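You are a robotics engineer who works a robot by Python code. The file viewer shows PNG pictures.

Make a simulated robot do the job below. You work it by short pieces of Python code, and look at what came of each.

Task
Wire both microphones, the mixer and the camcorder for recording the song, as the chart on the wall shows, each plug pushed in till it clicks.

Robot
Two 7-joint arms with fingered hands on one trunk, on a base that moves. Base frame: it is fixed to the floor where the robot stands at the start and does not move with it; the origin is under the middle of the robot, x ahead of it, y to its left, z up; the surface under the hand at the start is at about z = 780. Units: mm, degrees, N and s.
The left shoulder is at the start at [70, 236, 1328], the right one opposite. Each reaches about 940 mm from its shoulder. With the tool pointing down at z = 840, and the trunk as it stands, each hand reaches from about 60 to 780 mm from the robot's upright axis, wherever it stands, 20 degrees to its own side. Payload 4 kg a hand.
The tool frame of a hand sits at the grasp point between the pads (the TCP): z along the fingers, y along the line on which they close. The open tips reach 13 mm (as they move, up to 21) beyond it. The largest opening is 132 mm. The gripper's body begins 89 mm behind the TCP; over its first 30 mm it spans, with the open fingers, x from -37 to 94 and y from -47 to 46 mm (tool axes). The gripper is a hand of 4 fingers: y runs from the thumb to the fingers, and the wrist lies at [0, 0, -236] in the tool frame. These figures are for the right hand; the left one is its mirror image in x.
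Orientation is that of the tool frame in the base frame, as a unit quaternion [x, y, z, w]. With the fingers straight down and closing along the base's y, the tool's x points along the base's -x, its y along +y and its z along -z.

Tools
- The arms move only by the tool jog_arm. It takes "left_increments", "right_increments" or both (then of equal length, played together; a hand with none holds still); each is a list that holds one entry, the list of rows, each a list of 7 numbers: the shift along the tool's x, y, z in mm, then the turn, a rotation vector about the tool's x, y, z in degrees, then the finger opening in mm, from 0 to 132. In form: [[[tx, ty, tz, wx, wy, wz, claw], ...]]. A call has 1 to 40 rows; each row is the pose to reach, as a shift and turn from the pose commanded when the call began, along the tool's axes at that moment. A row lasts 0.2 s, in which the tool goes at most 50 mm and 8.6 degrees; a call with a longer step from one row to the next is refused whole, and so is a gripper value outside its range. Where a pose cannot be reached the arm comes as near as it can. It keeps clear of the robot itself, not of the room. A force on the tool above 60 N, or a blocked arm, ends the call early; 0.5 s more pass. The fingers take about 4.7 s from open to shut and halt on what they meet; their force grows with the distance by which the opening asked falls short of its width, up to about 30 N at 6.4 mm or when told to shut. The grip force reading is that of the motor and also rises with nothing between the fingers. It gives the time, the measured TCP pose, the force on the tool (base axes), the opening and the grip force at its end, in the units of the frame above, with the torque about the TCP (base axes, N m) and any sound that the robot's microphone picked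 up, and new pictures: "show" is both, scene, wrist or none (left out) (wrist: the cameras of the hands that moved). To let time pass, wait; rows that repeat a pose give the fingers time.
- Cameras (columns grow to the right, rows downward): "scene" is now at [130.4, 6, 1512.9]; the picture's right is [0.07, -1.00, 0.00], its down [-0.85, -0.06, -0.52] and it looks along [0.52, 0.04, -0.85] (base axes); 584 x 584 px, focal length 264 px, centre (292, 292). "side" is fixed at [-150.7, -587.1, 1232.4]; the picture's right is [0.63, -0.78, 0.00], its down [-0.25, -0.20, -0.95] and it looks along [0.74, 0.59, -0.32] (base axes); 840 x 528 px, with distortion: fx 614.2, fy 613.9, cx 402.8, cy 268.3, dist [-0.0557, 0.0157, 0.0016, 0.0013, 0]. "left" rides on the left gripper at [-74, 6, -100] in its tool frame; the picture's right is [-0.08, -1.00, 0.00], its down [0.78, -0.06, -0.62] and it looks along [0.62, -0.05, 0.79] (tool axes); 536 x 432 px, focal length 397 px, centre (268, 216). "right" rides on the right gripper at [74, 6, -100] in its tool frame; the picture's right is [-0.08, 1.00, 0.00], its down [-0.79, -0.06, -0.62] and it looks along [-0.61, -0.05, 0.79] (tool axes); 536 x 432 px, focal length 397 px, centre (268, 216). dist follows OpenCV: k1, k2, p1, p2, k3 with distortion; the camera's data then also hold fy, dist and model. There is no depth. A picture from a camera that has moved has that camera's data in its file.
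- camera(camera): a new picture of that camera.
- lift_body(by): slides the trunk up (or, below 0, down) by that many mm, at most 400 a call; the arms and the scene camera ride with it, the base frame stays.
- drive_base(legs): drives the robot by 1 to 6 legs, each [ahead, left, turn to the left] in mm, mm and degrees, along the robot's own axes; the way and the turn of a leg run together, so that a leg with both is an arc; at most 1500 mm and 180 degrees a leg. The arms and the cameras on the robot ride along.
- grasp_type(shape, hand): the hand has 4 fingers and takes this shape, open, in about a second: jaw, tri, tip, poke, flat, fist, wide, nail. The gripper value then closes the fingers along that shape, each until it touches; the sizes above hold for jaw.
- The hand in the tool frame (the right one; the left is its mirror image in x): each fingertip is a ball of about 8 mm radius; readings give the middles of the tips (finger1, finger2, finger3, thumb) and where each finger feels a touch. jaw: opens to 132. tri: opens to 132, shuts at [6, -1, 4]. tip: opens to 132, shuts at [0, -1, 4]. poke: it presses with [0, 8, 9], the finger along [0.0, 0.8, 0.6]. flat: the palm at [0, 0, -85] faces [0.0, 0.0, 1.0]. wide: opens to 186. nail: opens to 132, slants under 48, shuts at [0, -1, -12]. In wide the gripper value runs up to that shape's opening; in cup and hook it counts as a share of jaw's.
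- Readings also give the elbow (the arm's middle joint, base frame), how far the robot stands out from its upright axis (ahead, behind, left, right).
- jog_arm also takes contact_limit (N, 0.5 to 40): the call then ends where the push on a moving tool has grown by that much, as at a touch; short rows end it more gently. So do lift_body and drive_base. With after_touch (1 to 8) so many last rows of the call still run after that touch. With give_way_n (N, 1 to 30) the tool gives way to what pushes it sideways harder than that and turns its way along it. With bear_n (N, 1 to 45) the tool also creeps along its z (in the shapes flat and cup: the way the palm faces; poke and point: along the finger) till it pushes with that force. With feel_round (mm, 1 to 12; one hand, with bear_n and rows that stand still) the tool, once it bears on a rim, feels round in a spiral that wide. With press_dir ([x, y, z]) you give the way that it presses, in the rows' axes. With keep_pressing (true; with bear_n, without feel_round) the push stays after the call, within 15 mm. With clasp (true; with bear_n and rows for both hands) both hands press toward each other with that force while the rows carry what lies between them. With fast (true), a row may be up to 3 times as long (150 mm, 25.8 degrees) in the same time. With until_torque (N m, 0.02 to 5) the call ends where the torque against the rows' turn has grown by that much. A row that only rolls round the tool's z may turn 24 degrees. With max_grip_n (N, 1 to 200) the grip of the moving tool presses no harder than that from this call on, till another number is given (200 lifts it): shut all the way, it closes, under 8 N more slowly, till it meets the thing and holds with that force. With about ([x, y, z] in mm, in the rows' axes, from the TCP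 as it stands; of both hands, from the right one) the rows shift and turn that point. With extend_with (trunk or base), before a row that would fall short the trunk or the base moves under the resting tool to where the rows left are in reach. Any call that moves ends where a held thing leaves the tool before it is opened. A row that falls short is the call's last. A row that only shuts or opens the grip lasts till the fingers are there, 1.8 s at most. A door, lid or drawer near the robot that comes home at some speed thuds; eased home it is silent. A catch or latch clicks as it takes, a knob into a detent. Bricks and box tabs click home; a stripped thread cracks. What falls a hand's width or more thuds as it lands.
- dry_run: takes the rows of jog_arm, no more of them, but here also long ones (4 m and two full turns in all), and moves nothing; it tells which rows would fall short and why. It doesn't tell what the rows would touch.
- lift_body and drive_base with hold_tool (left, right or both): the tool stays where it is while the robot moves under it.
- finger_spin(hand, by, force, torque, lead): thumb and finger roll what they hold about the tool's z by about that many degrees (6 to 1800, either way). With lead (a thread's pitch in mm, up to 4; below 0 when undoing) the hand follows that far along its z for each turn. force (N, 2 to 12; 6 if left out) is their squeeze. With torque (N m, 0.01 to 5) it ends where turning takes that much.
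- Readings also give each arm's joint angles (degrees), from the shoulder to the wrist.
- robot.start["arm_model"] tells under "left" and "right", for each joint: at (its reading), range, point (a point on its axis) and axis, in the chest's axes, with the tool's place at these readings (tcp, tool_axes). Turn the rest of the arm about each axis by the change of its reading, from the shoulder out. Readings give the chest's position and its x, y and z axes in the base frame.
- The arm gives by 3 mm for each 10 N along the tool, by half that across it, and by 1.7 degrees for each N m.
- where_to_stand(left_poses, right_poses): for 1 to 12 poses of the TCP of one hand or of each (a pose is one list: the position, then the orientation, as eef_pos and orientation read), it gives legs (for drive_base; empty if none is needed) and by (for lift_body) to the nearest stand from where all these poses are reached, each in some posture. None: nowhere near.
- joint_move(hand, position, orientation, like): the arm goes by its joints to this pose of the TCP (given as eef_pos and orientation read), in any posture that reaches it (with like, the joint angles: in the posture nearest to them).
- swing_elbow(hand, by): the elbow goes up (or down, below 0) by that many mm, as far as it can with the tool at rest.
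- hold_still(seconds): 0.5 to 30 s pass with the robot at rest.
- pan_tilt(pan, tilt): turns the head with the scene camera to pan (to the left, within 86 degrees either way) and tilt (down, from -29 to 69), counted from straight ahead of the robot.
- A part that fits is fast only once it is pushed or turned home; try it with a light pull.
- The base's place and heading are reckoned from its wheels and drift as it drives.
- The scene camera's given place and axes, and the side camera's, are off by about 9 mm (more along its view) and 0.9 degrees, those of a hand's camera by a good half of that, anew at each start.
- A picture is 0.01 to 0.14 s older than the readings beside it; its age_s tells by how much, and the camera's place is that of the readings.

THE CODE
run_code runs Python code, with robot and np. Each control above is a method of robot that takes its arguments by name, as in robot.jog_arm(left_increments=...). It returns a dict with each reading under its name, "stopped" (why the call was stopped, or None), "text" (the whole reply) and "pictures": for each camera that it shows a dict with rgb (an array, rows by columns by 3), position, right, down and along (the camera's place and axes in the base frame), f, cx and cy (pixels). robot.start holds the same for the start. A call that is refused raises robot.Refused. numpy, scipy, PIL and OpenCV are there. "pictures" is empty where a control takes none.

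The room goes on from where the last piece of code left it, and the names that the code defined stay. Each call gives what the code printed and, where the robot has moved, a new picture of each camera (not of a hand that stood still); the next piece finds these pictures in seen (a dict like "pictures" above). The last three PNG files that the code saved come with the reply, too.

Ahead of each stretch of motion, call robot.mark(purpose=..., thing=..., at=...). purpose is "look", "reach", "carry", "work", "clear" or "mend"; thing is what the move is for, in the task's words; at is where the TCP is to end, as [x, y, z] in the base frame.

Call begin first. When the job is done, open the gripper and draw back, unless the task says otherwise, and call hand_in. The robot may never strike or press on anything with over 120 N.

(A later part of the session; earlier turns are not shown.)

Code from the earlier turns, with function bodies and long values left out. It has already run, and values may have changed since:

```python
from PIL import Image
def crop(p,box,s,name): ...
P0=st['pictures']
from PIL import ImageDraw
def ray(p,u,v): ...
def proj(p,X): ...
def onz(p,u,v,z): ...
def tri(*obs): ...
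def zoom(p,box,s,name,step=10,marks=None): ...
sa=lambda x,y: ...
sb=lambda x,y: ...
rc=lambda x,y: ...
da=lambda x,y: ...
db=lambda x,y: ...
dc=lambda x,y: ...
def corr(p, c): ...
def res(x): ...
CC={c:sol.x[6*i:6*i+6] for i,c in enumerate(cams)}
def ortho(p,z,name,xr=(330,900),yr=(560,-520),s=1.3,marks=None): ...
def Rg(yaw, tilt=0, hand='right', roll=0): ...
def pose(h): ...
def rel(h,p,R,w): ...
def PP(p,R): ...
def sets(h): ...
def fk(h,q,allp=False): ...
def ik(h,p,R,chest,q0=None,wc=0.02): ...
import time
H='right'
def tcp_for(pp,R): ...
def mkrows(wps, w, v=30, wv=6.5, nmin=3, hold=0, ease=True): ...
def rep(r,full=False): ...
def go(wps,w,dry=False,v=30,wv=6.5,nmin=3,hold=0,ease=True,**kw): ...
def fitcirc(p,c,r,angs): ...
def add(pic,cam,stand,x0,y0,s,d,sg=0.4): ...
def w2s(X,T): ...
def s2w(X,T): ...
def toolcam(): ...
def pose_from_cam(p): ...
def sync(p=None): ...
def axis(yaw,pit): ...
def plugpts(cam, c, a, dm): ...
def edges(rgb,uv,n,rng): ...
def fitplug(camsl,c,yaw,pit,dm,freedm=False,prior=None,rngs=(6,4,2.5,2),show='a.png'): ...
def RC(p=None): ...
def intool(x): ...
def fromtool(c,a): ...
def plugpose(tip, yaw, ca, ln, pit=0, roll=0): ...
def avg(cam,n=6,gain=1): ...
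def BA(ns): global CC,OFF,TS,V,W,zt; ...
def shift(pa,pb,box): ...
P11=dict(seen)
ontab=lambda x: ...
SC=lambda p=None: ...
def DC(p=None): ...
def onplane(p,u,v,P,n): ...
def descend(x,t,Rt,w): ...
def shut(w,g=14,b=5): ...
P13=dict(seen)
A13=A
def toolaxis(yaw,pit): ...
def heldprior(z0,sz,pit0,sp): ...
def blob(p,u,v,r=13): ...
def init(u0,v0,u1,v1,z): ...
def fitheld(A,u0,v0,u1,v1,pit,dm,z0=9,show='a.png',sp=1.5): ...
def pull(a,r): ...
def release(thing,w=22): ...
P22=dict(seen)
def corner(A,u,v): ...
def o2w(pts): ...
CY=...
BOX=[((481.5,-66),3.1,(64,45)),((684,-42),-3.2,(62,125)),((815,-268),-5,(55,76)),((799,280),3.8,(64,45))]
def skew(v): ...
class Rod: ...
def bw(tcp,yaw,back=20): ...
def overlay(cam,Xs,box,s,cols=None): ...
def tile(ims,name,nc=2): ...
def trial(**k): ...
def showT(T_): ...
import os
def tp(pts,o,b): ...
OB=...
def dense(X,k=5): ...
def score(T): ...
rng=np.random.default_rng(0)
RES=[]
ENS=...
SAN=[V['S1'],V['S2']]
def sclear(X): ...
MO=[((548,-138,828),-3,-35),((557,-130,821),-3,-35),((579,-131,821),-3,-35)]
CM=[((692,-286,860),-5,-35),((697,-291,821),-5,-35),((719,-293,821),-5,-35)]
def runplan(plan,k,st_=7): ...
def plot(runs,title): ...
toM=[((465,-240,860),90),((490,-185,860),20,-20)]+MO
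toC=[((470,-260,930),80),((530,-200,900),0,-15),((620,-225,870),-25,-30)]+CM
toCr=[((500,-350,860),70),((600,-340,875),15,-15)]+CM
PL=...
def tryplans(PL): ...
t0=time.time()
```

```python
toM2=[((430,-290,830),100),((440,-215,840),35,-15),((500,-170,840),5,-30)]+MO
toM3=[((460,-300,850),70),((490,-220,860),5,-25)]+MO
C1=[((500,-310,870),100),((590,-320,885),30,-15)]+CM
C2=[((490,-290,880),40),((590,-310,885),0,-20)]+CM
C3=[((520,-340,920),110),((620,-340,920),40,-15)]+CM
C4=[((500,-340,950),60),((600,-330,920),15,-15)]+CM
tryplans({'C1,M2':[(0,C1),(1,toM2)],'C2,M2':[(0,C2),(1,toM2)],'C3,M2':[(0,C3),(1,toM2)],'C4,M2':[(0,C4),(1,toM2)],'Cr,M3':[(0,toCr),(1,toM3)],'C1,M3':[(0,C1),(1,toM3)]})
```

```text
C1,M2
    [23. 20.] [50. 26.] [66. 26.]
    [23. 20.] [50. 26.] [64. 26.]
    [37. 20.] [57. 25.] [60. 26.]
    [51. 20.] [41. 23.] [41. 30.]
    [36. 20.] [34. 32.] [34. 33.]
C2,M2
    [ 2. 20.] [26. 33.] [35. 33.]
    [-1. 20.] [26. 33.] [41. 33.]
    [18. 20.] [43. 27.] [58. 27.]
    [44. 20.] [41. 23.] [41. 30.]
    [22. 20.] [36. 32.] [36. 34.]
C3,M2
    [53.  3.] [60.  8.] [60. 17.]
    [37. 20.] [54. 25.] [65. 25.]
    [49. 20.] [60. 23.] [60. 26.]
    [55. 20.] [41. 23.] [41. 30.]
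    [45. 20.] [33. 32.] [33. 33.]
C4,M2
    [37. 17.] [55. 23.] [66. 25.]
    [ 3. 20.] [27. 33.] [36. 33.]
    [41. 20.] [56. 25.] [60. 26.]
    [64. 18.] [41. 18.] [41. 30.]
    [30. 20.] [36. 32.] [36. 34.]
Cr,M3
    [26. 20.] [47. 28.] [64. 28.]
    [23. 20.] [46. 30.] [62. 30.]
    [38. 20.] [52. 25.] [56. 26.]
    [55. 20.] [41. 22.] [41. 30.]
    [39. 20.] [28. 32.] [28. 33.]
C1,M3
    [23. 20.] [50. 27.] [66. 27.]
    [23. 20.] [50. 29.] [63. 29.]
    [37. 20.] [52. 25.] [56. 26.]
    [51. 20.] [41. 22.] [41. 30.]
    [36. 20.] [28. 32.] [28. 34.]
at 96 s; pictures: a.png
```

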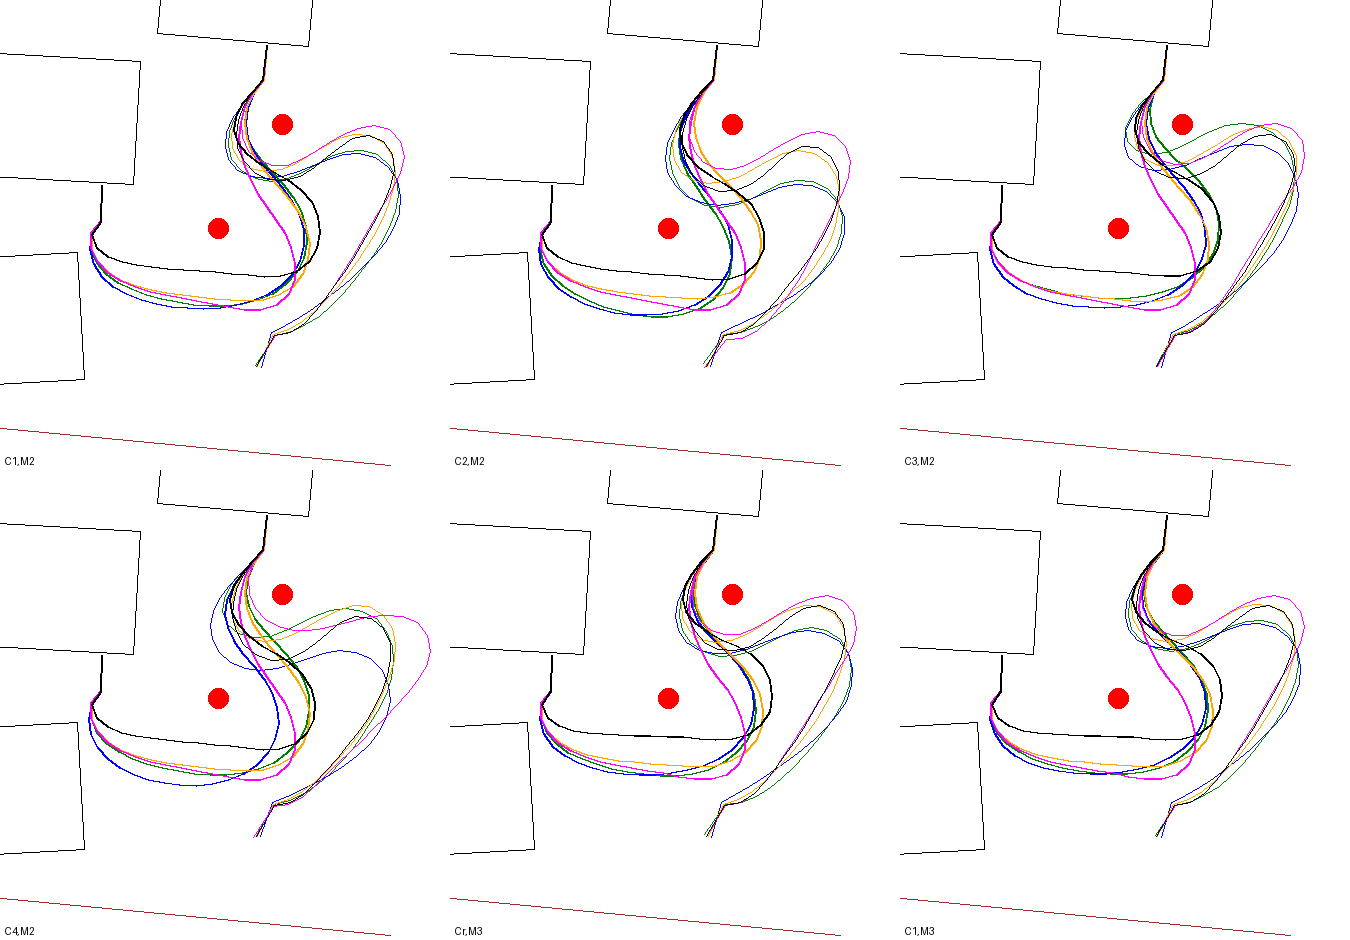

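```python
YP=[([467,-260,795],Rg(150,5)),([448,-294,795],Rg(149,5)),([497,-290,880],Rg(100,5)),([607,-315,893],Rg(30,5,roll=-15)),([715,-297,830],Rg(-5,5,roll=-35)),([742,-300,830],Rg(-5,5,roll=-35)),([455,-205,848],Rg(35,5,roll=-15)),([520,-175,848],Rg(5,5,roll=-30)),([575,-136,830],Rg(-3,5,roll=-35)),([602,-137,830],Rg(-3,5,roll=-35))]
out=[]
for cx in (5,55,105,145):
  for cy in (-150,-75,0,75,150):
    for cz in (1228,1328):
      o=[]
      for P,R in YP:
        yaw=np.degrees(np.arctan2(*(-R.as_matrix()[:2,0])[::-1])); qq=np.array([80,45,-110,90,-55,-10,30-yaw])
        q,e,mg=ik('right',P,R,np.array([cx,cy,cz]),qq); o.append(round(mg-e))
      out.append((min(o),(cx,cy,cz),o))
for o in sorted(out,reverse=True)[:14]: print(o)
zoom(P0['right'],(70,170,250,340),6,'a.png'); zoom(P0['side'],(550,225,700,370),7,'b.png')
```

```text
(21, (105, 75, 1328), [27, 28, 21, 23, 34, 32, 27, 36, 45, 48])
(21, (105, 0, 1328), [25, 26, 21, 24, 42, 32, 24, 33, 42, 47])
(20, (145, 75, 1328), [28, 29, 21, 23, 33, 33, 20, 30, 38, 42])
(19, (55, 0, 1328), [24, 25, 23, 19, 25, 22, 26, 40, 48, 46])
(18, (145, 150, 1328), [30, 31, 20, 22, 28, 18, 26, 36, 39, 42])
(18, (145, 0, 1328), [25, 25, 19, 24, 42, 44, 18, 26, 35, 40])
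(17, (145, -75, 1328), [22, 23, 17, 18, 44, 44, 18, 26, 35, 40])
(17, (55, -75, 1328), [22, 23, 19, 17, 42, 34, 23, 39, 46, 45])
(13, (145, -150, 1328), [18, 19, 16, 13, 46, 46, 21, 28, 38, 43])
(13, (105, -75, 1328), [26, 24, 13, 14, 44, 44, 24, 32, 42, 47])
(12, (55, -150, 1328), [19, 20, 12, 19, 44, 41, 22, 35, 44, 43])
(11, (105, 75, 1228), [17, 16, 11, 15, 31, 29, 16, 25, 33, 38])
(11, (55, 75, 1228), [18, 17, 13, 11, 29, 23, 18, 26, 39, 38])
(10, (105, 0, 1228), [15, 17, 14, 10, 34, 32, 13, 22, 31, 36])
at 96 s; pictures: a.png, b.png
```

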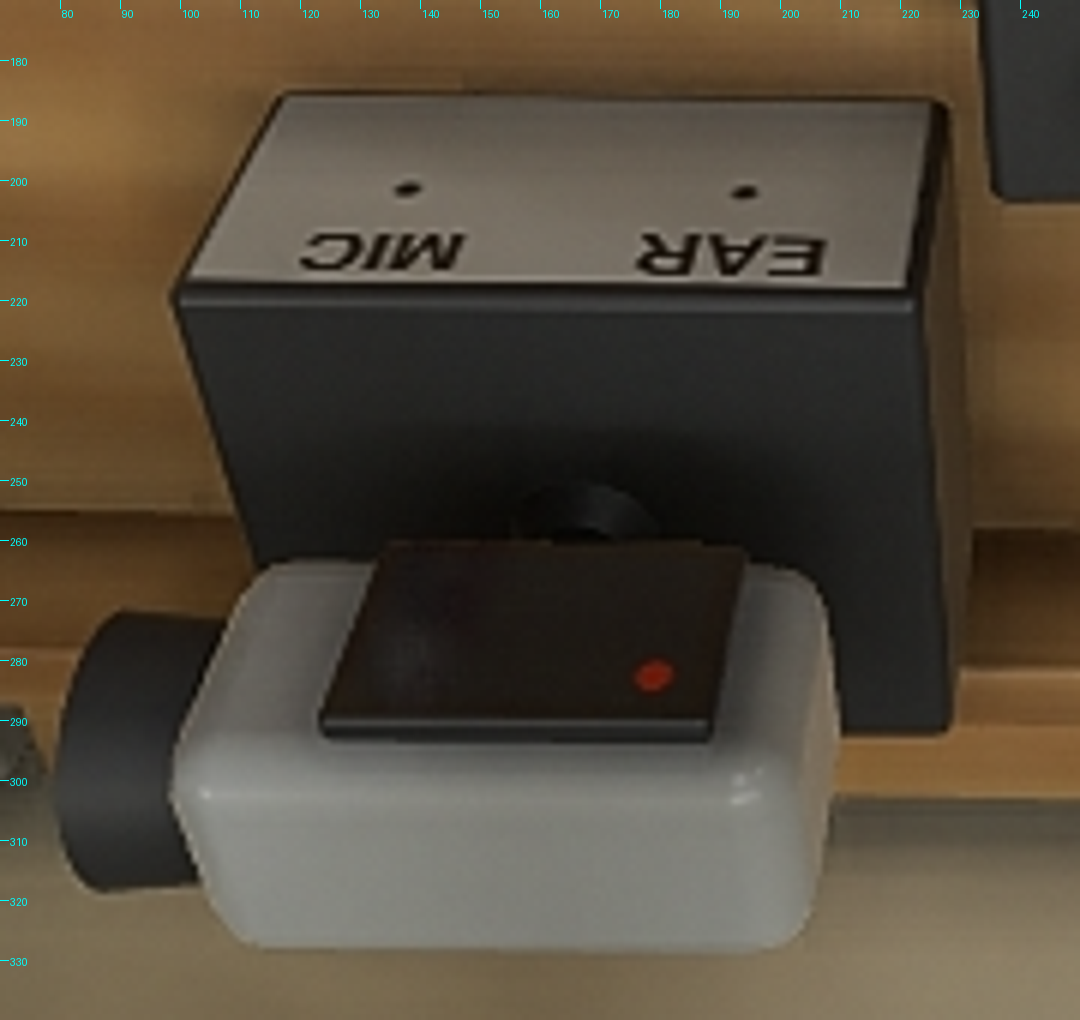

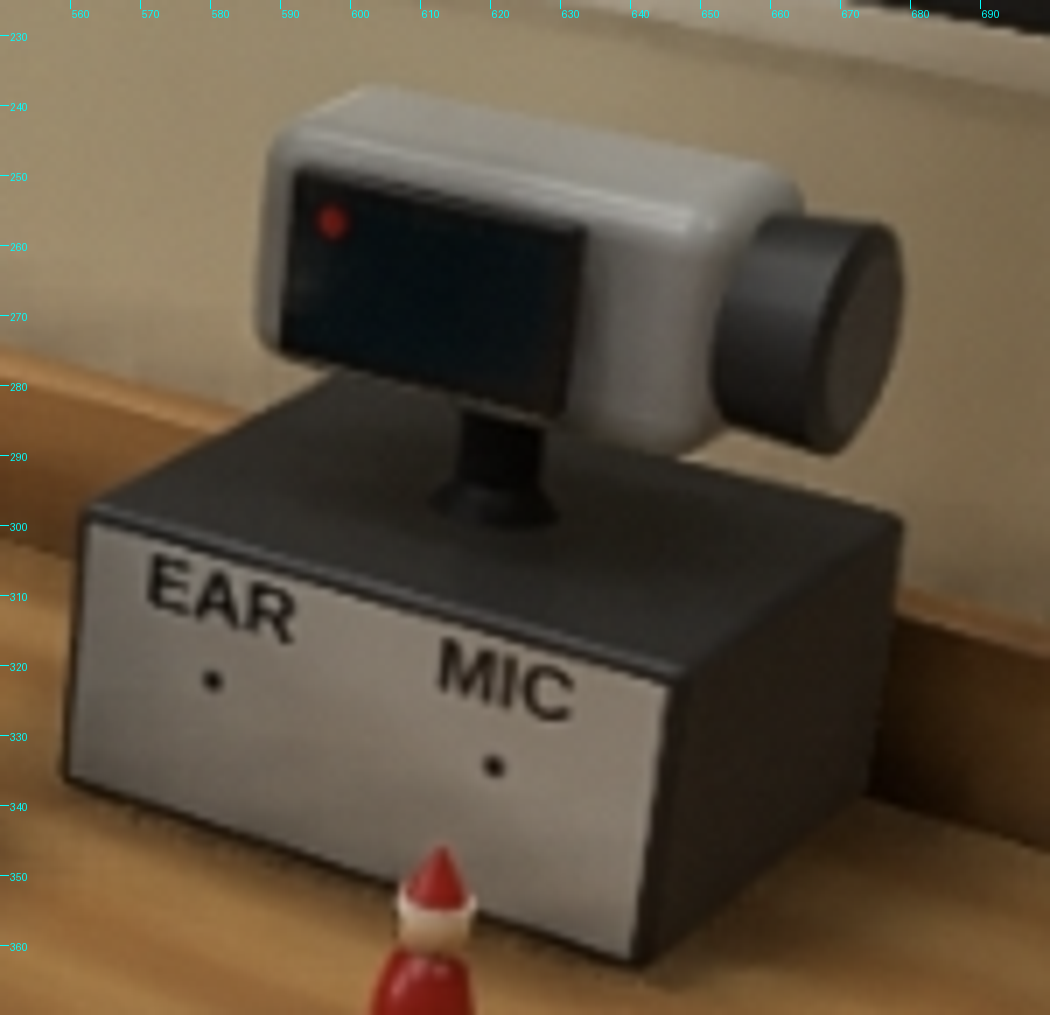

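```python
X,e=tri((RC(P0['right']),70+654/6,170+675/6),(corr(P0['side'],CC['side']),550+332/7,225+221/7)); X=w2s(X,TS[1]); print(X,e,(X-V['cMIC'])@axis(-5,0))
release('red plug in the red mic OUT')
p,R=pose(H)
robot.mark(purpose='reach',thing='yellow cable, first plug',at=[467,-260,795])
wp=[(p+R.apply([0,0,-22]),R),([665,255,905],Rg(15,12)),([520,175,1060],Rg(75,6))]
go(wp,22,dry=True)
r=go(wp,22,v=32)
if not r['stopped']:
    r=robot.drive_base(legs=[[48,-365,0]]); rep(r,True)
```

```text
[ 792.11 -232.63  928.32] [0.1, 0.1] 29.908378149919614
24.4 None None None
16 every row is in reach
right fingertips at the last pose, as now bent (base frame): [[417.0, 178.0, 1067.0], [502.0, 180.0, 1055.0], [430.0, 222.0, 1071.0], [540.0, 170.0, 1057.0]]
clock: 102.4
right_eef_pos: [520.6, 176.5, 1061.0]
right_orientation: [-0.607, 0.792, 0.032, 0.045]
right_wrist_force: [0.3, 0.7, -0.1]
right_torque: [-0.03, 0.01, 0.0]
right_gripper_width: 24.5
right_grasp_force: 0.1
right_fingertips: [[23.2, 98.5, -9.2], [0.7, 19.5, 4.9], [-22.9, 98.2, -9.3], [0.1, -20.9, 3.2]]
right_joint angles: [116.4, 49.7, -115.0, 120.1, -71.3, 12.5, -4.9]
right joints allow a turn about the tool's z of: [180.0, -170.0]
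err [0.6 1.5 1. ] [ 0.26 -0.3  -0.08]
clock: 105.3
left_eef_pos: [515.0, 280.9, 1144.1]
left_orientation: [-0.007, 1.0, 0.0, -0.001]
left_wrist_force: [0.3, -0.1, -0.3]
left_torque: [-0.05, 0.01, 0.03]
left_gripper_width: 131.9
left_grasp_force: 0.0
left_shape: jaw
left_fingertips: [[-22.9, 73.9, 4.8], [0.3, 72.8, 5.2], [23.0, 73.9, 5.6], [0.4, -76.1, 4.0]]
left_joint angles: [-28.9, 138.7, 38.7, 129.5, -60.2, 29.7, -104.0]
left_elbow: [318.1, 476.7, 1555.3]
right_eef_pos: [573.0, -182.3, 1061.5]
right_orientation: [-0.607, 0.793, 0.032, 0.046]
right_wrist_force: [1.0, -0.7, -0.3]
right_torque: [0.0, -0.01, -0.02]
right_gripper_width: 24.5
right_grasp_force: 0.1
right_shape: tip
right_fingertips: [[23.4, 97.5, -8.5], [0.7, 19.5, 4.9], [-22.9, 98.2, -9.3], [0.1, -20.9, 3.2]]
right_joint angles: [116.3, 49.7, -115.0, 120.1, -71.2, 12.5, -4.9]
right_elbow: [403.3, -447.2, 1422.3]
trunk travel left (down, up): [-806.0, 134.0]
robot x, y, heading: [101.7, 32.0, 0.9]
stands out: [534.0, 288.0, 531.0, 560.0]
chest position: [105.0, 28.8, 1327.5]
chest axes: [[0.9999, 0.0132, -0.0032], [-0.0132, 0.9999, 0.0005], [0.0032, -0.0004, 1.0]]
head pan, tilt: [3.9, 58.2]
at 105 s; pictures: scene, right, left, side
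```

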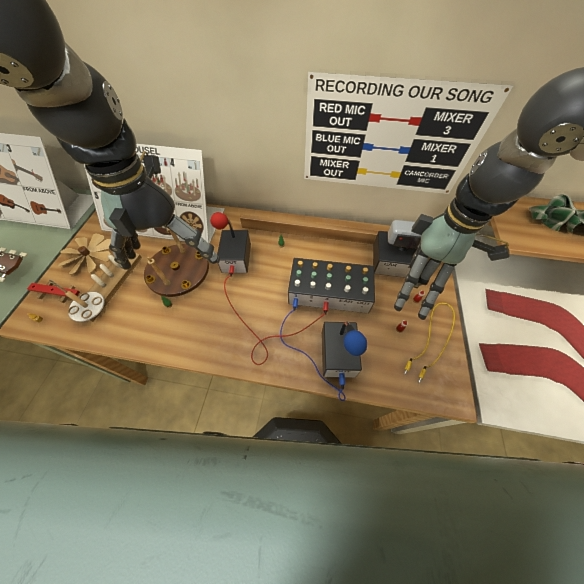

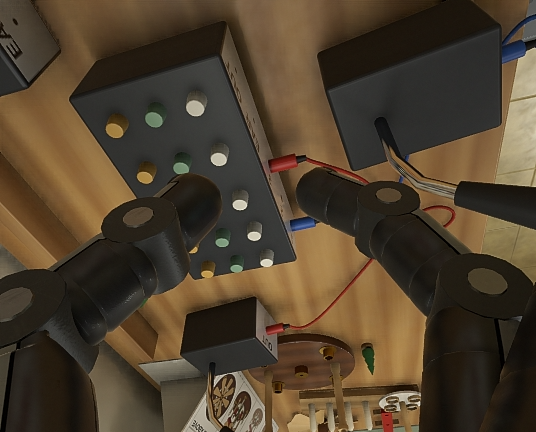

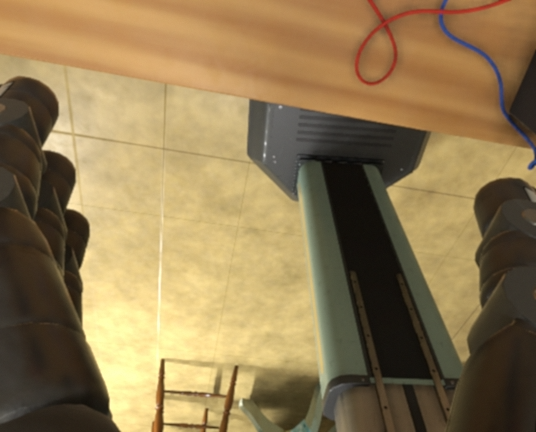

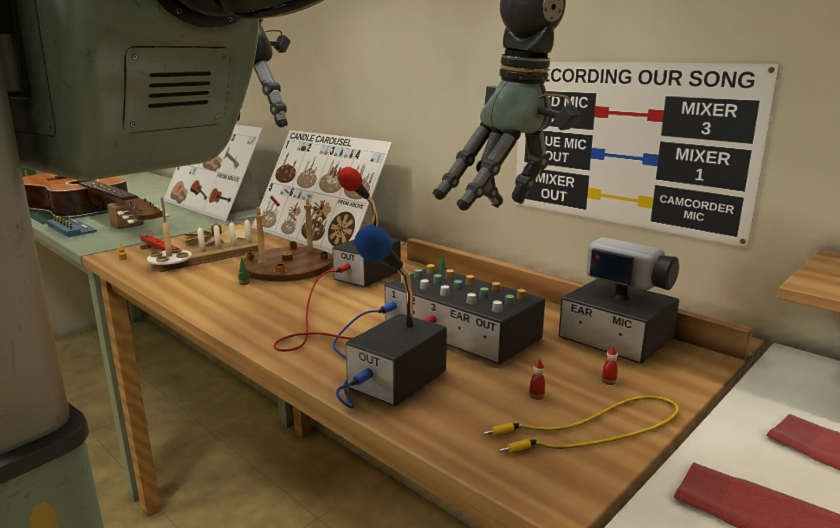

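```python
P24=dict(seen); sync()
kn=[a+str(i) for a in 'wgo' for i in range(5)]
zoom(P24['right'],(70,60,310,300),5,'a.png',marks=proj(RC(),np.array([V[n] for n in kn])))
zoom(P24['scene'],(280,245,460,390),7,'b.png',marks=proj(SC(),np.array([V[n] for n in kn+['MOUT','MEAR','yAb','yBb','S1','S2']])))
```

```text
settled [ 572.79 -182.43 1060.15] vs [573.0, -182.3, 1061.5] [0.07 0.1  0.21]
at 105 s; pictures: a.png, b.png
```

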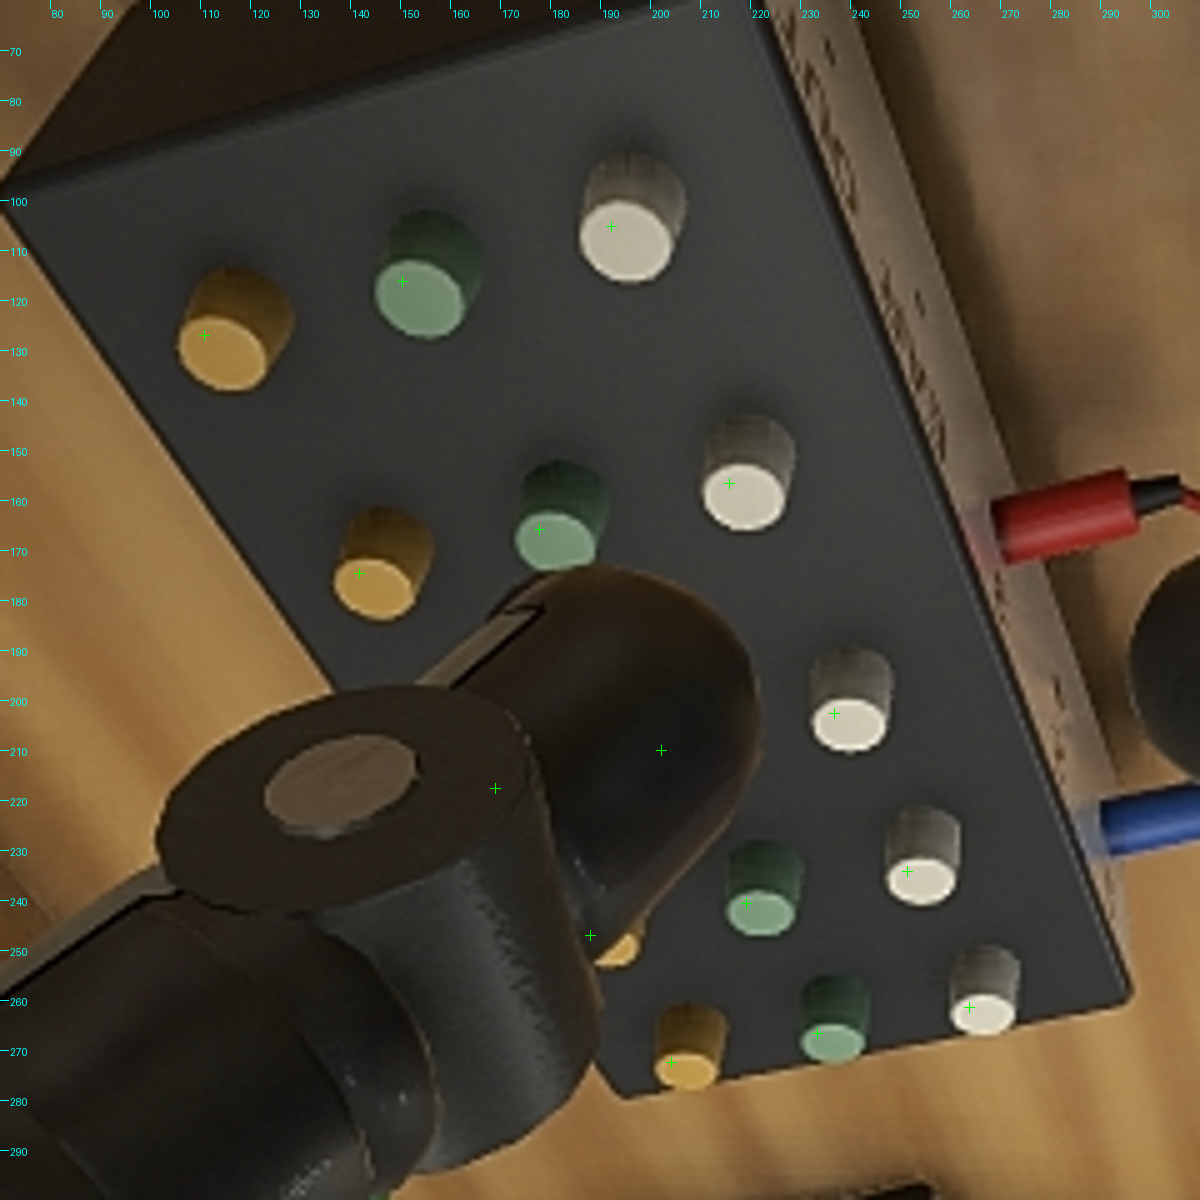

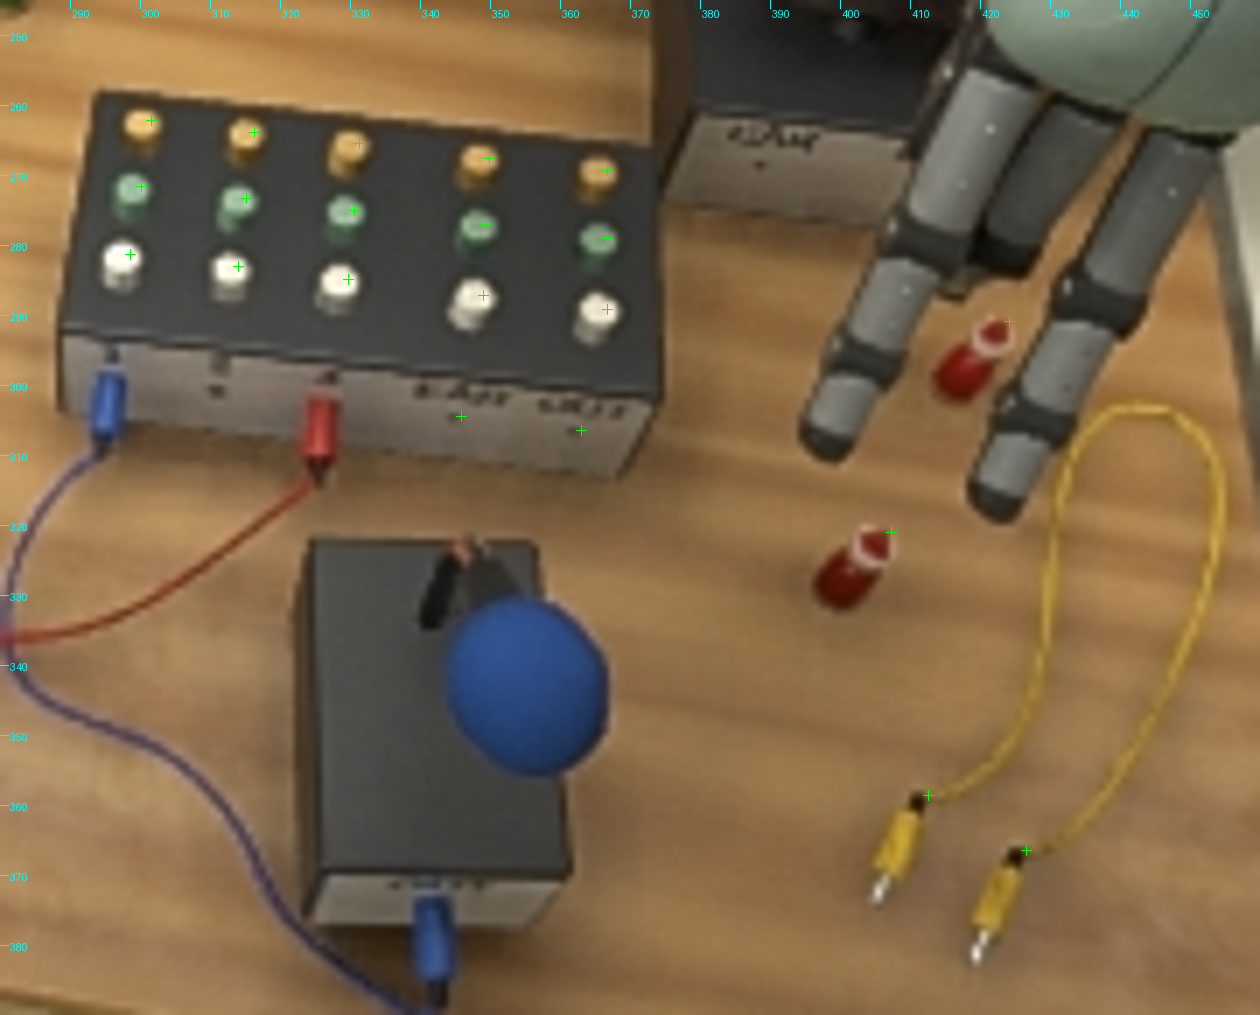

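```python
add(P24['right'],'right',2,70,60,5,{'w4':(626,242),'g4':(419.5,299),'o4':(222.5,353),'w3':(744,497),'g3':(555,542),'o3':(374.5,589),'w2':(849.5,725),'w1':(921.5,881),'g1':(761,913),'w0':(983,1014.5),'g0':(833,1043),'o0':(687,1070.5)},.3)
d={'MOUT':(571,432),'MEAR':(452,418),'M2':(218,392),'cEAR':(760,165)}
for nm,Ls in(('w',[(122,257),(231,268),(340,281),(475,296),(599,310)]),('g',[(133,188),(239,200),(346,211),(479,225),(599,238)]),('o',[(142,123),(247,134),(351,145),(480,159),(599,171)])):
    for i in range(5): d[nm+str(i)]=Ls[i]
add(P24['scene'],'scene',2,280,245,7,d,.3)
add(P24['scene'],'scene',2,280,245,7,{'yAt':(874,905),'yAb':(921,795),'yBt':(974,965),'yBb':(1019,849),'S1':(886,530),'S2':(1004,320),'bTL':(325,872),'bTR':(569,877)},.7)
add(A13,'right',1,0,0,1,{'M3':(198.38,307.62),'M2':(303.5,313.14)},.3)
V1=dict(V); CC1=dict(CC); BA(2)
for n in('MOUT','MEAR','M3','cMIC','cEAR','cTL','cTR','yAt','yAb','yBt','yBb','S1','S2','blueball'): print(n,V[n],V[n]-V1[n])
d=V['yAt']-V['yAb']; ya=np.degrees(np.arctan2(d[1],d[0])); print(ya)
pg=V['yAb']+axis(ya,0)*19; pg[2]=787; Ry=Rg(ya,4,roll=1)
wp=[([520,-250,950],Rg(115,5)),(tcp_for(pg+[3,0,55],Ry),Ry),(tcp_for(pg+[0,0,18],Ry),Ry)]
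go(wp,22,dry=True)
assert np.linalg.norm(V['yAb']-V1['yAb'])<8
r=go(wp,22,v=28)
```

```text
cost 56.45691518065692 612 {'scene': array([-4.2 , -2.17,  5.95, -0.3 , -0.31,  0.12]), 'side': array([-0.84, -0.  ,  4.88,  0.15, -0.08,  0.28]), 'right': array([ 3.44,  0.06,  5.47,  0.41, -0.11, -0.09])} [array([0., 0., 0.]), array([4.01, 3.87, 0.36]), array([2.52, 6.51, 0.69])] 780.2619523012079
offsets [[0.3, 0.0, 0.1], [0.0, -0.0, 0.0], [-0.2, -0.3, -0.2], [-0.5, -0.2, -0.1], [0.1, -0.4, -0.2], [0.1, 0.1, 0.2], [0.2, 0.3, 0.1], [-0.1, -0.0, 0.2], [0.1, 0.0, 0.1], [-0.4, 0.2, -0.4], [0.6, -0.1, 0.5], [-0.1, 0.1, -0.1], [-0.1, 0.4, 1.0]]
MOUT [ 616.02 -129.89  821.13] [-0.83  3.12 -0.05]
MEAR [618.56 -79.96 821.15] [-1.1   3.12 -0.05]
M3 [621.47 -25.09 821.19] [-1.39  3.06 -0.02]
cMIC [ 756.6  -292.31  821.12] [ 0.07  3.86 -0.04]
cEAR [ 761.78 -222.58  821.13] [-0.32  3.9  -0.04]
cTL [ 765.85 -185.2   849.93] [-0.54  3.9  -0.03]
cTR [ 754.35 -328.97  851.25] [ 0.28  3.85 -0.04]
yAt [ 437.32 -241.7   786.21] [-0.08  2.06 -0.04]
yAb [ 482.92 -266.88  785.67] [-0.02  2.4  -0.07]
yBt [ 418.41 -275.98  786.33] [-0.09  1.9   0.01]
yBb [ 464.05 -301.34  785.81] [ 0.23  2.28 -0.07]
S1 [ 571.44 -245.99  837.19] [-0.15  2.76  0.04]
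S2 [ 675.29 -309.35  836.81] [0.1  3.26 0.08]
blueball [ 431.6   -66.7  1003.37] [-1.17  1.99 -0.04]
151.08499298246298
17 every row is in reach
right fingertips at the last pose, as now bent (base frame): [[440.0, -356.0, 819.0], [457.0, -275.0, 809.0], [399.0, -334.0, 823.0], [477.0, -240.0, 811.0]]
clock: 109.7
right_eef_pos: [465.6, -257.8, 813.9]
right_orientation: [0.968, -0.249, -0.033, -0.017]
right_wrist_force: [0.3, 0.6, -0.4]
right_torque: [-0.01, 0.01, -0.02]
right_gripper_width: 24.5
right_grasp_force: 0.0
right_fingertips: [[23.2, 96.8, -8.0], [0.7, 19.5, 4.9], [-22.9, 98.2, -9.3], [0.1, -20.9, 3.2]]
right_joint angles: [83.7, 58.2, -123.7, 116.2, -54.7, -15.2, -97.5]
right joints allow a turn about the tool's z of: [270.0, -80.0]
err [-1.3   0.07 -0.08] [0.02 0.16 0.03]
at 110 s; pictures: scene, right, side
```

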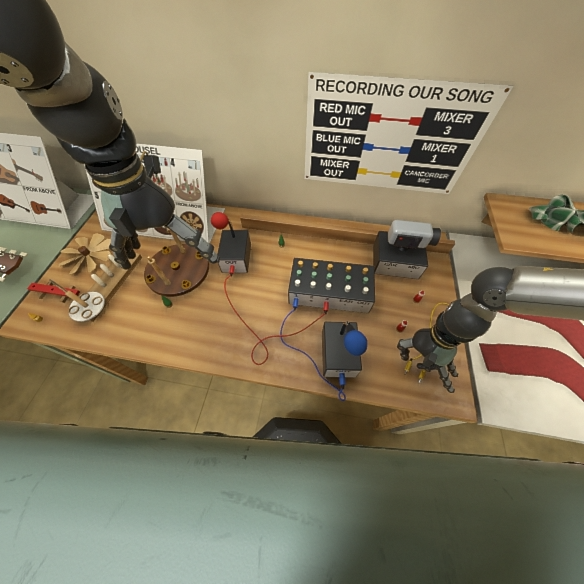

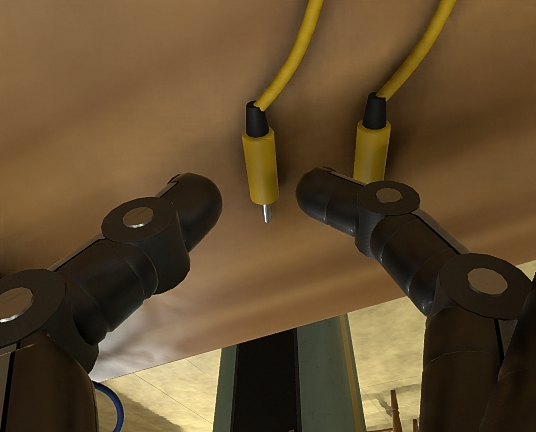

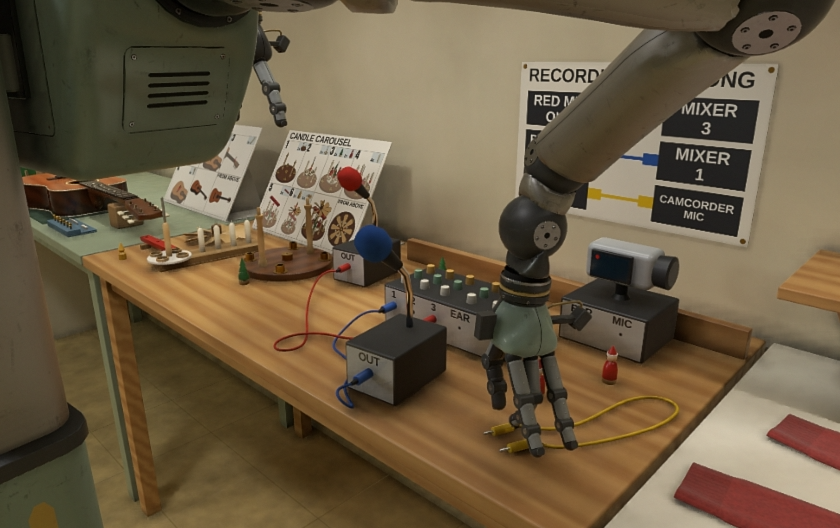

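```python
P25=dict(seen); sync(); A25=avg('right',8,1.3)
c,y0=init(258,134,268,221,785.8)
x=fitplug([RC(A25)],c,y0,0,[5.5,27.5,1.7,14.5],True,prior=lambda x:[(x[2]-zt-x[5])/0.05,x[4]/0.05],rngs=(3,2,1.5,1.5)); intool(x)
c2,y2=init(375,127,364,213,785.8); print(c2,y2)
```

```text
settled [ 466.8  -257.93  815.25] vs [465.6, -257.8, 813.9] [-0.   -0.13 -0.07]
fit [ 473.54 -261.6   785.74  151.56   -0.      5.48   26.84    1.36   13.98] median res px 0.08874525846673814
tool: rear [ 9.73  0.47 28.89] at x=0 [ 0.    0.56 29.58] t 9.76 yaw 0.52 pitch 4.02 tip [-30.99   0.83  31.75]
[ 454.54 -296.24  785.8 ] 150.33448028671555
at 110 s; pictures: a.png
```

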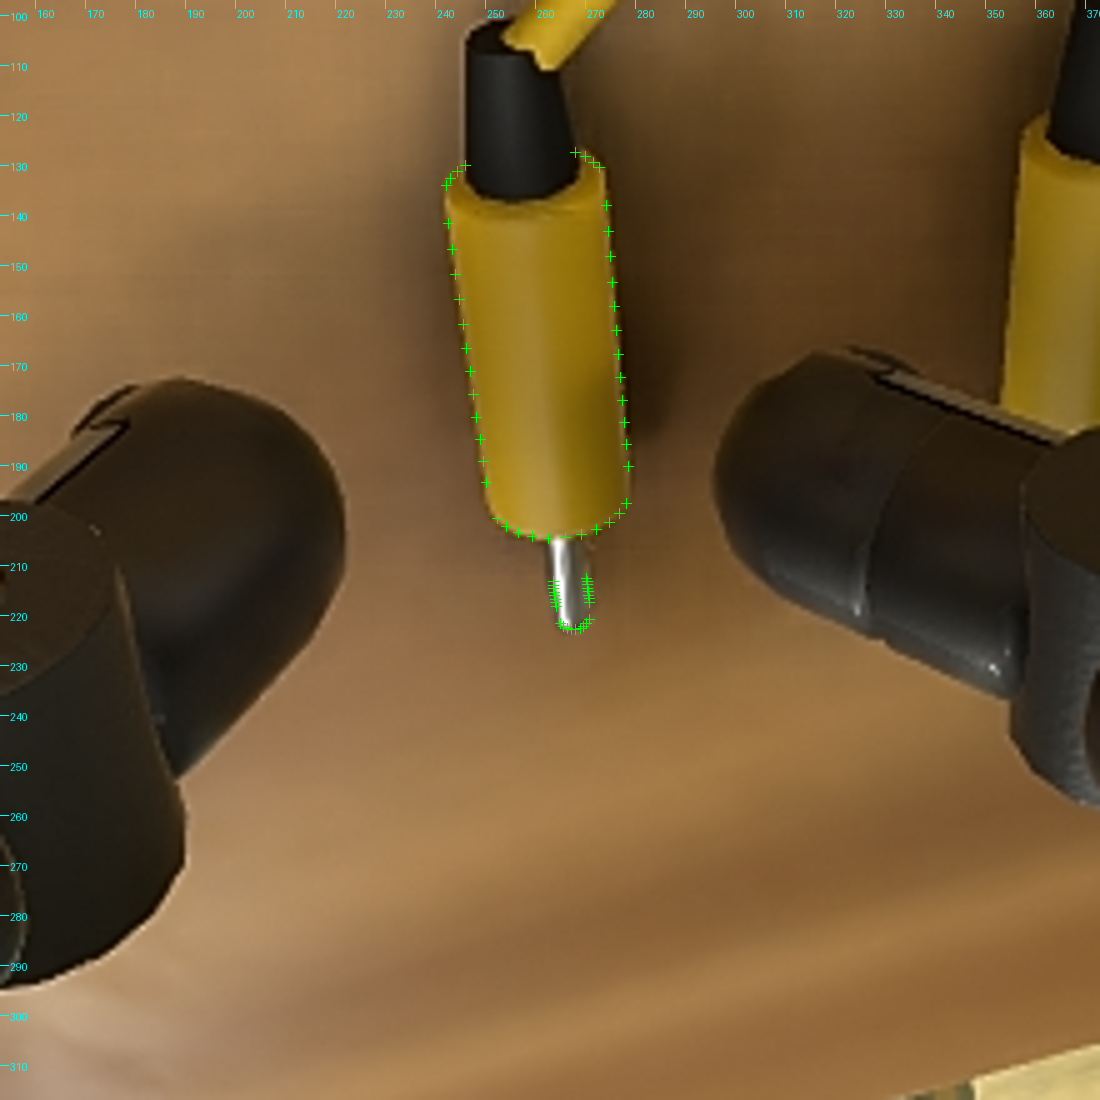

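```python
DY=[5.44,26.7,1.65,14]; LY=DY[1]+DY[3]
PIN=np.array([0,0.2,9.5]); Ry=Rg(x[3],2.5,roll=1.2)
r=descend(x,9,Ry,22)
if r['stopped'] and r['right_eef_pos'][2]<798: r=shut(22,g=12,b=6)
```

```text
clock: 112.0
right_eef_pos: [467.3, -259.0, 793.9]
right_orientation: [0.969, -0.246, -0.017, -0.013]
right_wrist_force: [-0.3, -0.1, 0.6]
right_torque: [-0.01, 0.02, 0.04]
right_gripper_width: 16.1
right_grasp_force: 9.7
right_fingertips: [[23.2, 96.8, -8.0], [0.4, 6.0, -0.4], [-22.5, 96.8, -7.4], [0.5, -12.8, 1.3]]
right_touch: [-, [-0.7, 1.6, 6.2], -, [0.6, -5.9, 5.4]]
right_joint angles: [80.7, 57.2, -124.2, 114.8, -51.6, -18.7, -99.1]
right joints allow a turn about the tool's z of: [280.0, -80.0]
stopped in row 9 (right hand): the force on the tool changed by as much as was asked; the commanded pose now lies on the row's line, as far along as the tool got
err [ 1.31 -1.49  3.66] [-0.32 -0.1  -0.07]
clock: 113.4
right_eef_pos: [466.4, -257.8, 793.5]
right_orientation: [0.969, -0.246, -0.016, -0.016]
right_wrist_force: [0.1, 0.8, 4.7]
right_mean force: [0.3, 0.67, 4.17]
right_torque: [0.08, -0.1, 0.01]
right_gripper_width: 11.3
right_grasp_force: 5.2
right_fingertips: [[22.6, 93.3, -3.3], [-0.3, 10.0, 3.7], [-22.7, 91.8, -4.7], [-0.4, -12.8, 2.5]]
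right_touch: [-, [0.0, 3.6, 5.7], -, [3.8, -11.4, 9.5]]
right_joint angles: [80.6, 57.3, -124.1, 114.6, -51.3, -18.8, -99.5]
right joints allow a turn about the tool's z of: [280.0, -80.0]
at 113 s; pictures: scene, right, side
```

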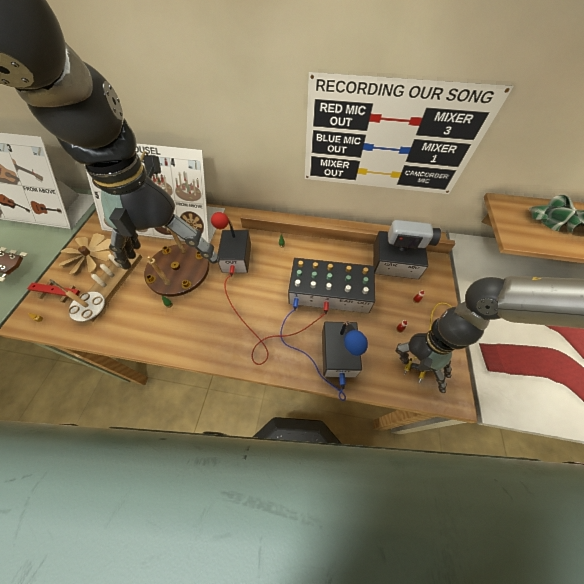

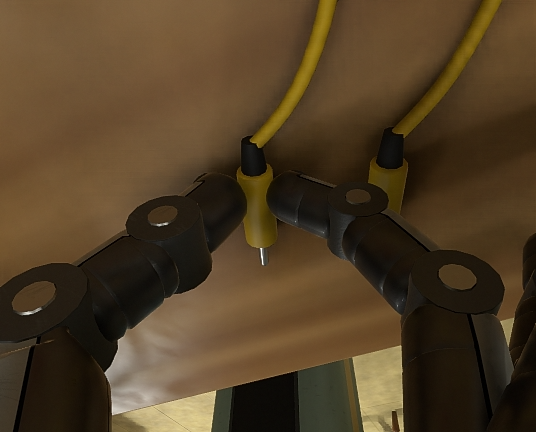

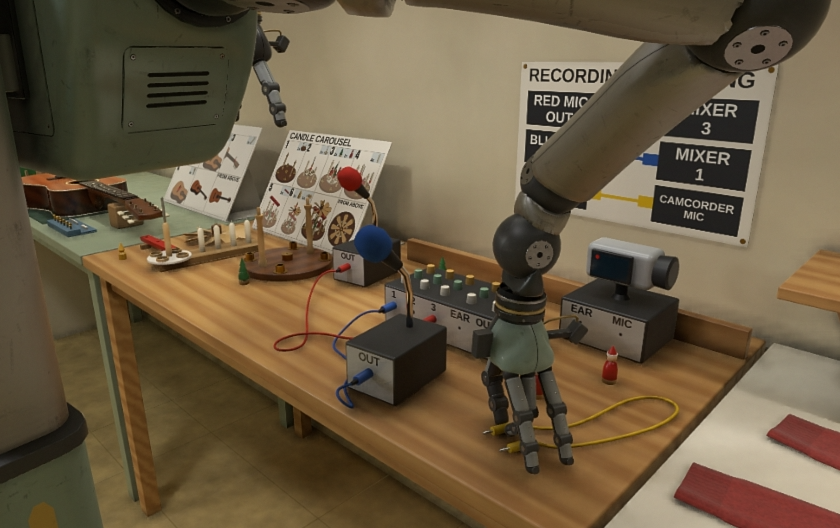

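```python
P26=dict(seen); sync()
x,ca=fitheld(avg('right',6,1.5),255,172,265,263,2.3,DY,show='b.png',sp=0.5)
robot.mark(purpose='carry',thing='yellow plug to the camcorder MIC',at=[718,-295,829])
p,R=pose(H)
r=go([(p+[0,0,28],R)],0,v=9)
```

```text
settled [ 466.7  -257.98  793.87] vs [466.4, -257.8, 793.5] [-0.04 -0.09  0.05]
fit [ 472.7  -260.65  785.19  151.11   -0.39    5.44   26.7     1.65   14.  ] median res px 0.18601569516560634
tool: rear [ 6.87 -0.31  8.44] at x=0 [ 0.   -0.36  8.75] t 6.88 yaw -0.42 pitch 2.53 tip [-33.79  -0.6   10.24]
clock: 114.4
right_eef_pos: [466.8, -257.6, 817.6]
right_orientation: [0.969, -0.246, -0.016, -0.014]
right_wrist_force: [0.3, 0.5, -0.6]
right_torque: [0.0, -0.03, -0.01]
right_gripper_width: 3.3
right_grasp_force: 0.0
right_fingertips: [[22.8, 96.9, -9.1], [-0.2, 8.7, 4.8], [-23.1, 97.0, -8.4], [0.2, -9.8, 2.7]]
right_joint angles: [83.3, 58.9, -123.0, 117.7, -55.0, -17.9, -97.4]
right joints allow a turn about the tool's z of: [270.0, -80.0]
stopped in row 4 (right hand): the held thing left the tool; the commanded pose is now the measured one
err [ 0.1   0.38 -4.27] [-0.19  0.15 -0.05]
at 114 s; pictures: scene, right, side, b.png
```

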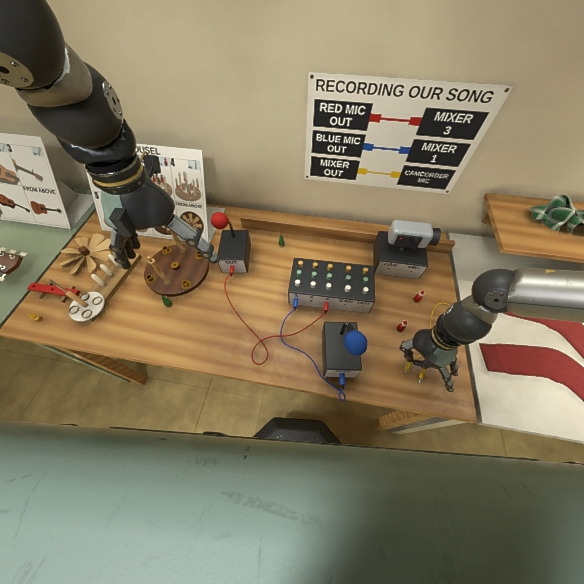

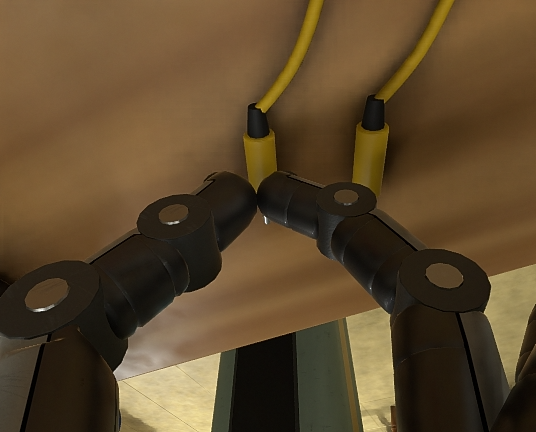

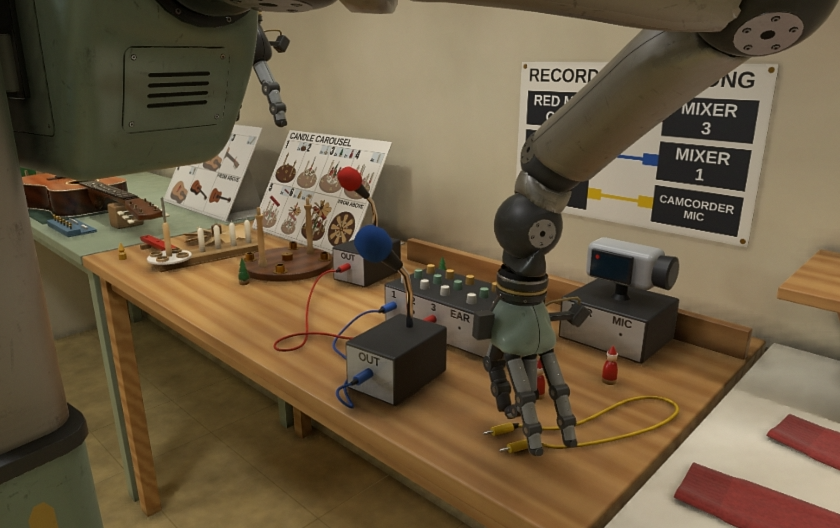

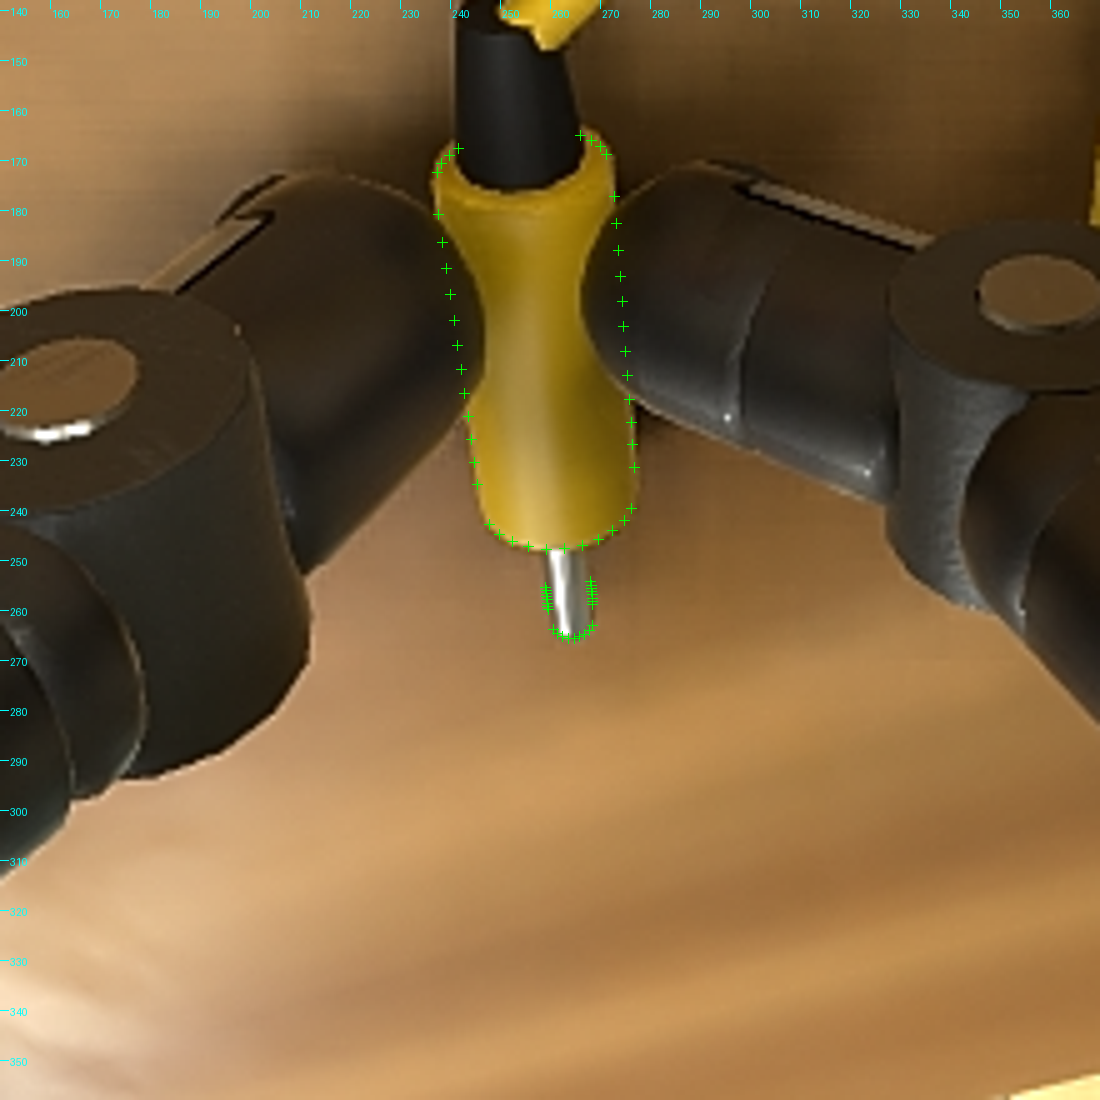

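```python
P27=dict(seen); sync(); A27=avg('right',8,1.4)
x=fitplug([RC(A27)],*fromtool(*ca),DY,False,prior=heldprior(9,1.5,2.3,2),rngs=(4,3,2,1.5)); ca=intool(x)
d=V['cEAR']-V['cMIC']; d2=V['cTL']-V['cTR']; print(np.degrees(np.arctan2(-d[0],d[1])),np.degrees(np.arctan2(-d2[0],d2[1])))
e=w2s(onz(RC(P0['right']),70+906/6,170+288/6,851.2),TS[2])-w2s(onz(RC(P0['right']),70+190/6,170+280/6,851.2),TS[2]); print(np.degrees(np.arctan2(-e[0],e[1])),np.linalg.norm(e))
def bp(b,yaw,roll=0): return plugpose(np.array(b,float)+[0,3,0],yaw,ca,-10,roll=roll)
wp=[bp((500,-312,870),100),bp((590,-322,885),30,-15),bp((660,-296,875),3,-30)]
go(wp,0,dry=True,v=22,wv=6)
go(wp+[bp((692,-286,862),-5,-35),bp((697,-291,821),-5,-35)],0,dry=True)
```

```text
settled [ 467.76 -259.05  816.83] vs [466.8, -257.6, 817.6] [ 0.11 -0.05 -0.01]
fit [ 474.32 -260.13  807.98  153.74    0.11    5.44   26.7     1.65   14.  ] median res px 0.028092268768528928
tool: rear [ 6.61 -1.99  8.64] at x=0 [ 0.   -1.73  8.88] t 6.62 yaw 2.25 pitch 2.03 tip [-34.03  -0.39  10.08]
-4.246958299796318 -4.57195466469772
-4.45411961953774 142.0901484621819
33 every row is in reach
right fingertips at the last pose, as now bent (base frame): [[652.0, -213.0, 939.0], [675.0, -284.0, 883.0], [698.0, -213.0, 940.0], [676.0, -301.0, 876.0]]
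34 every row is in reach
right fingertips at the last pose, as now bent (base frame): [[699.0, -214.0, 892.0], [713.0, -283.0, 830.0], [745.0, -220.0, 892.0], [711.0, -298.0, 821.0]]
at 114 s; pictures: scene, side, a.png
```

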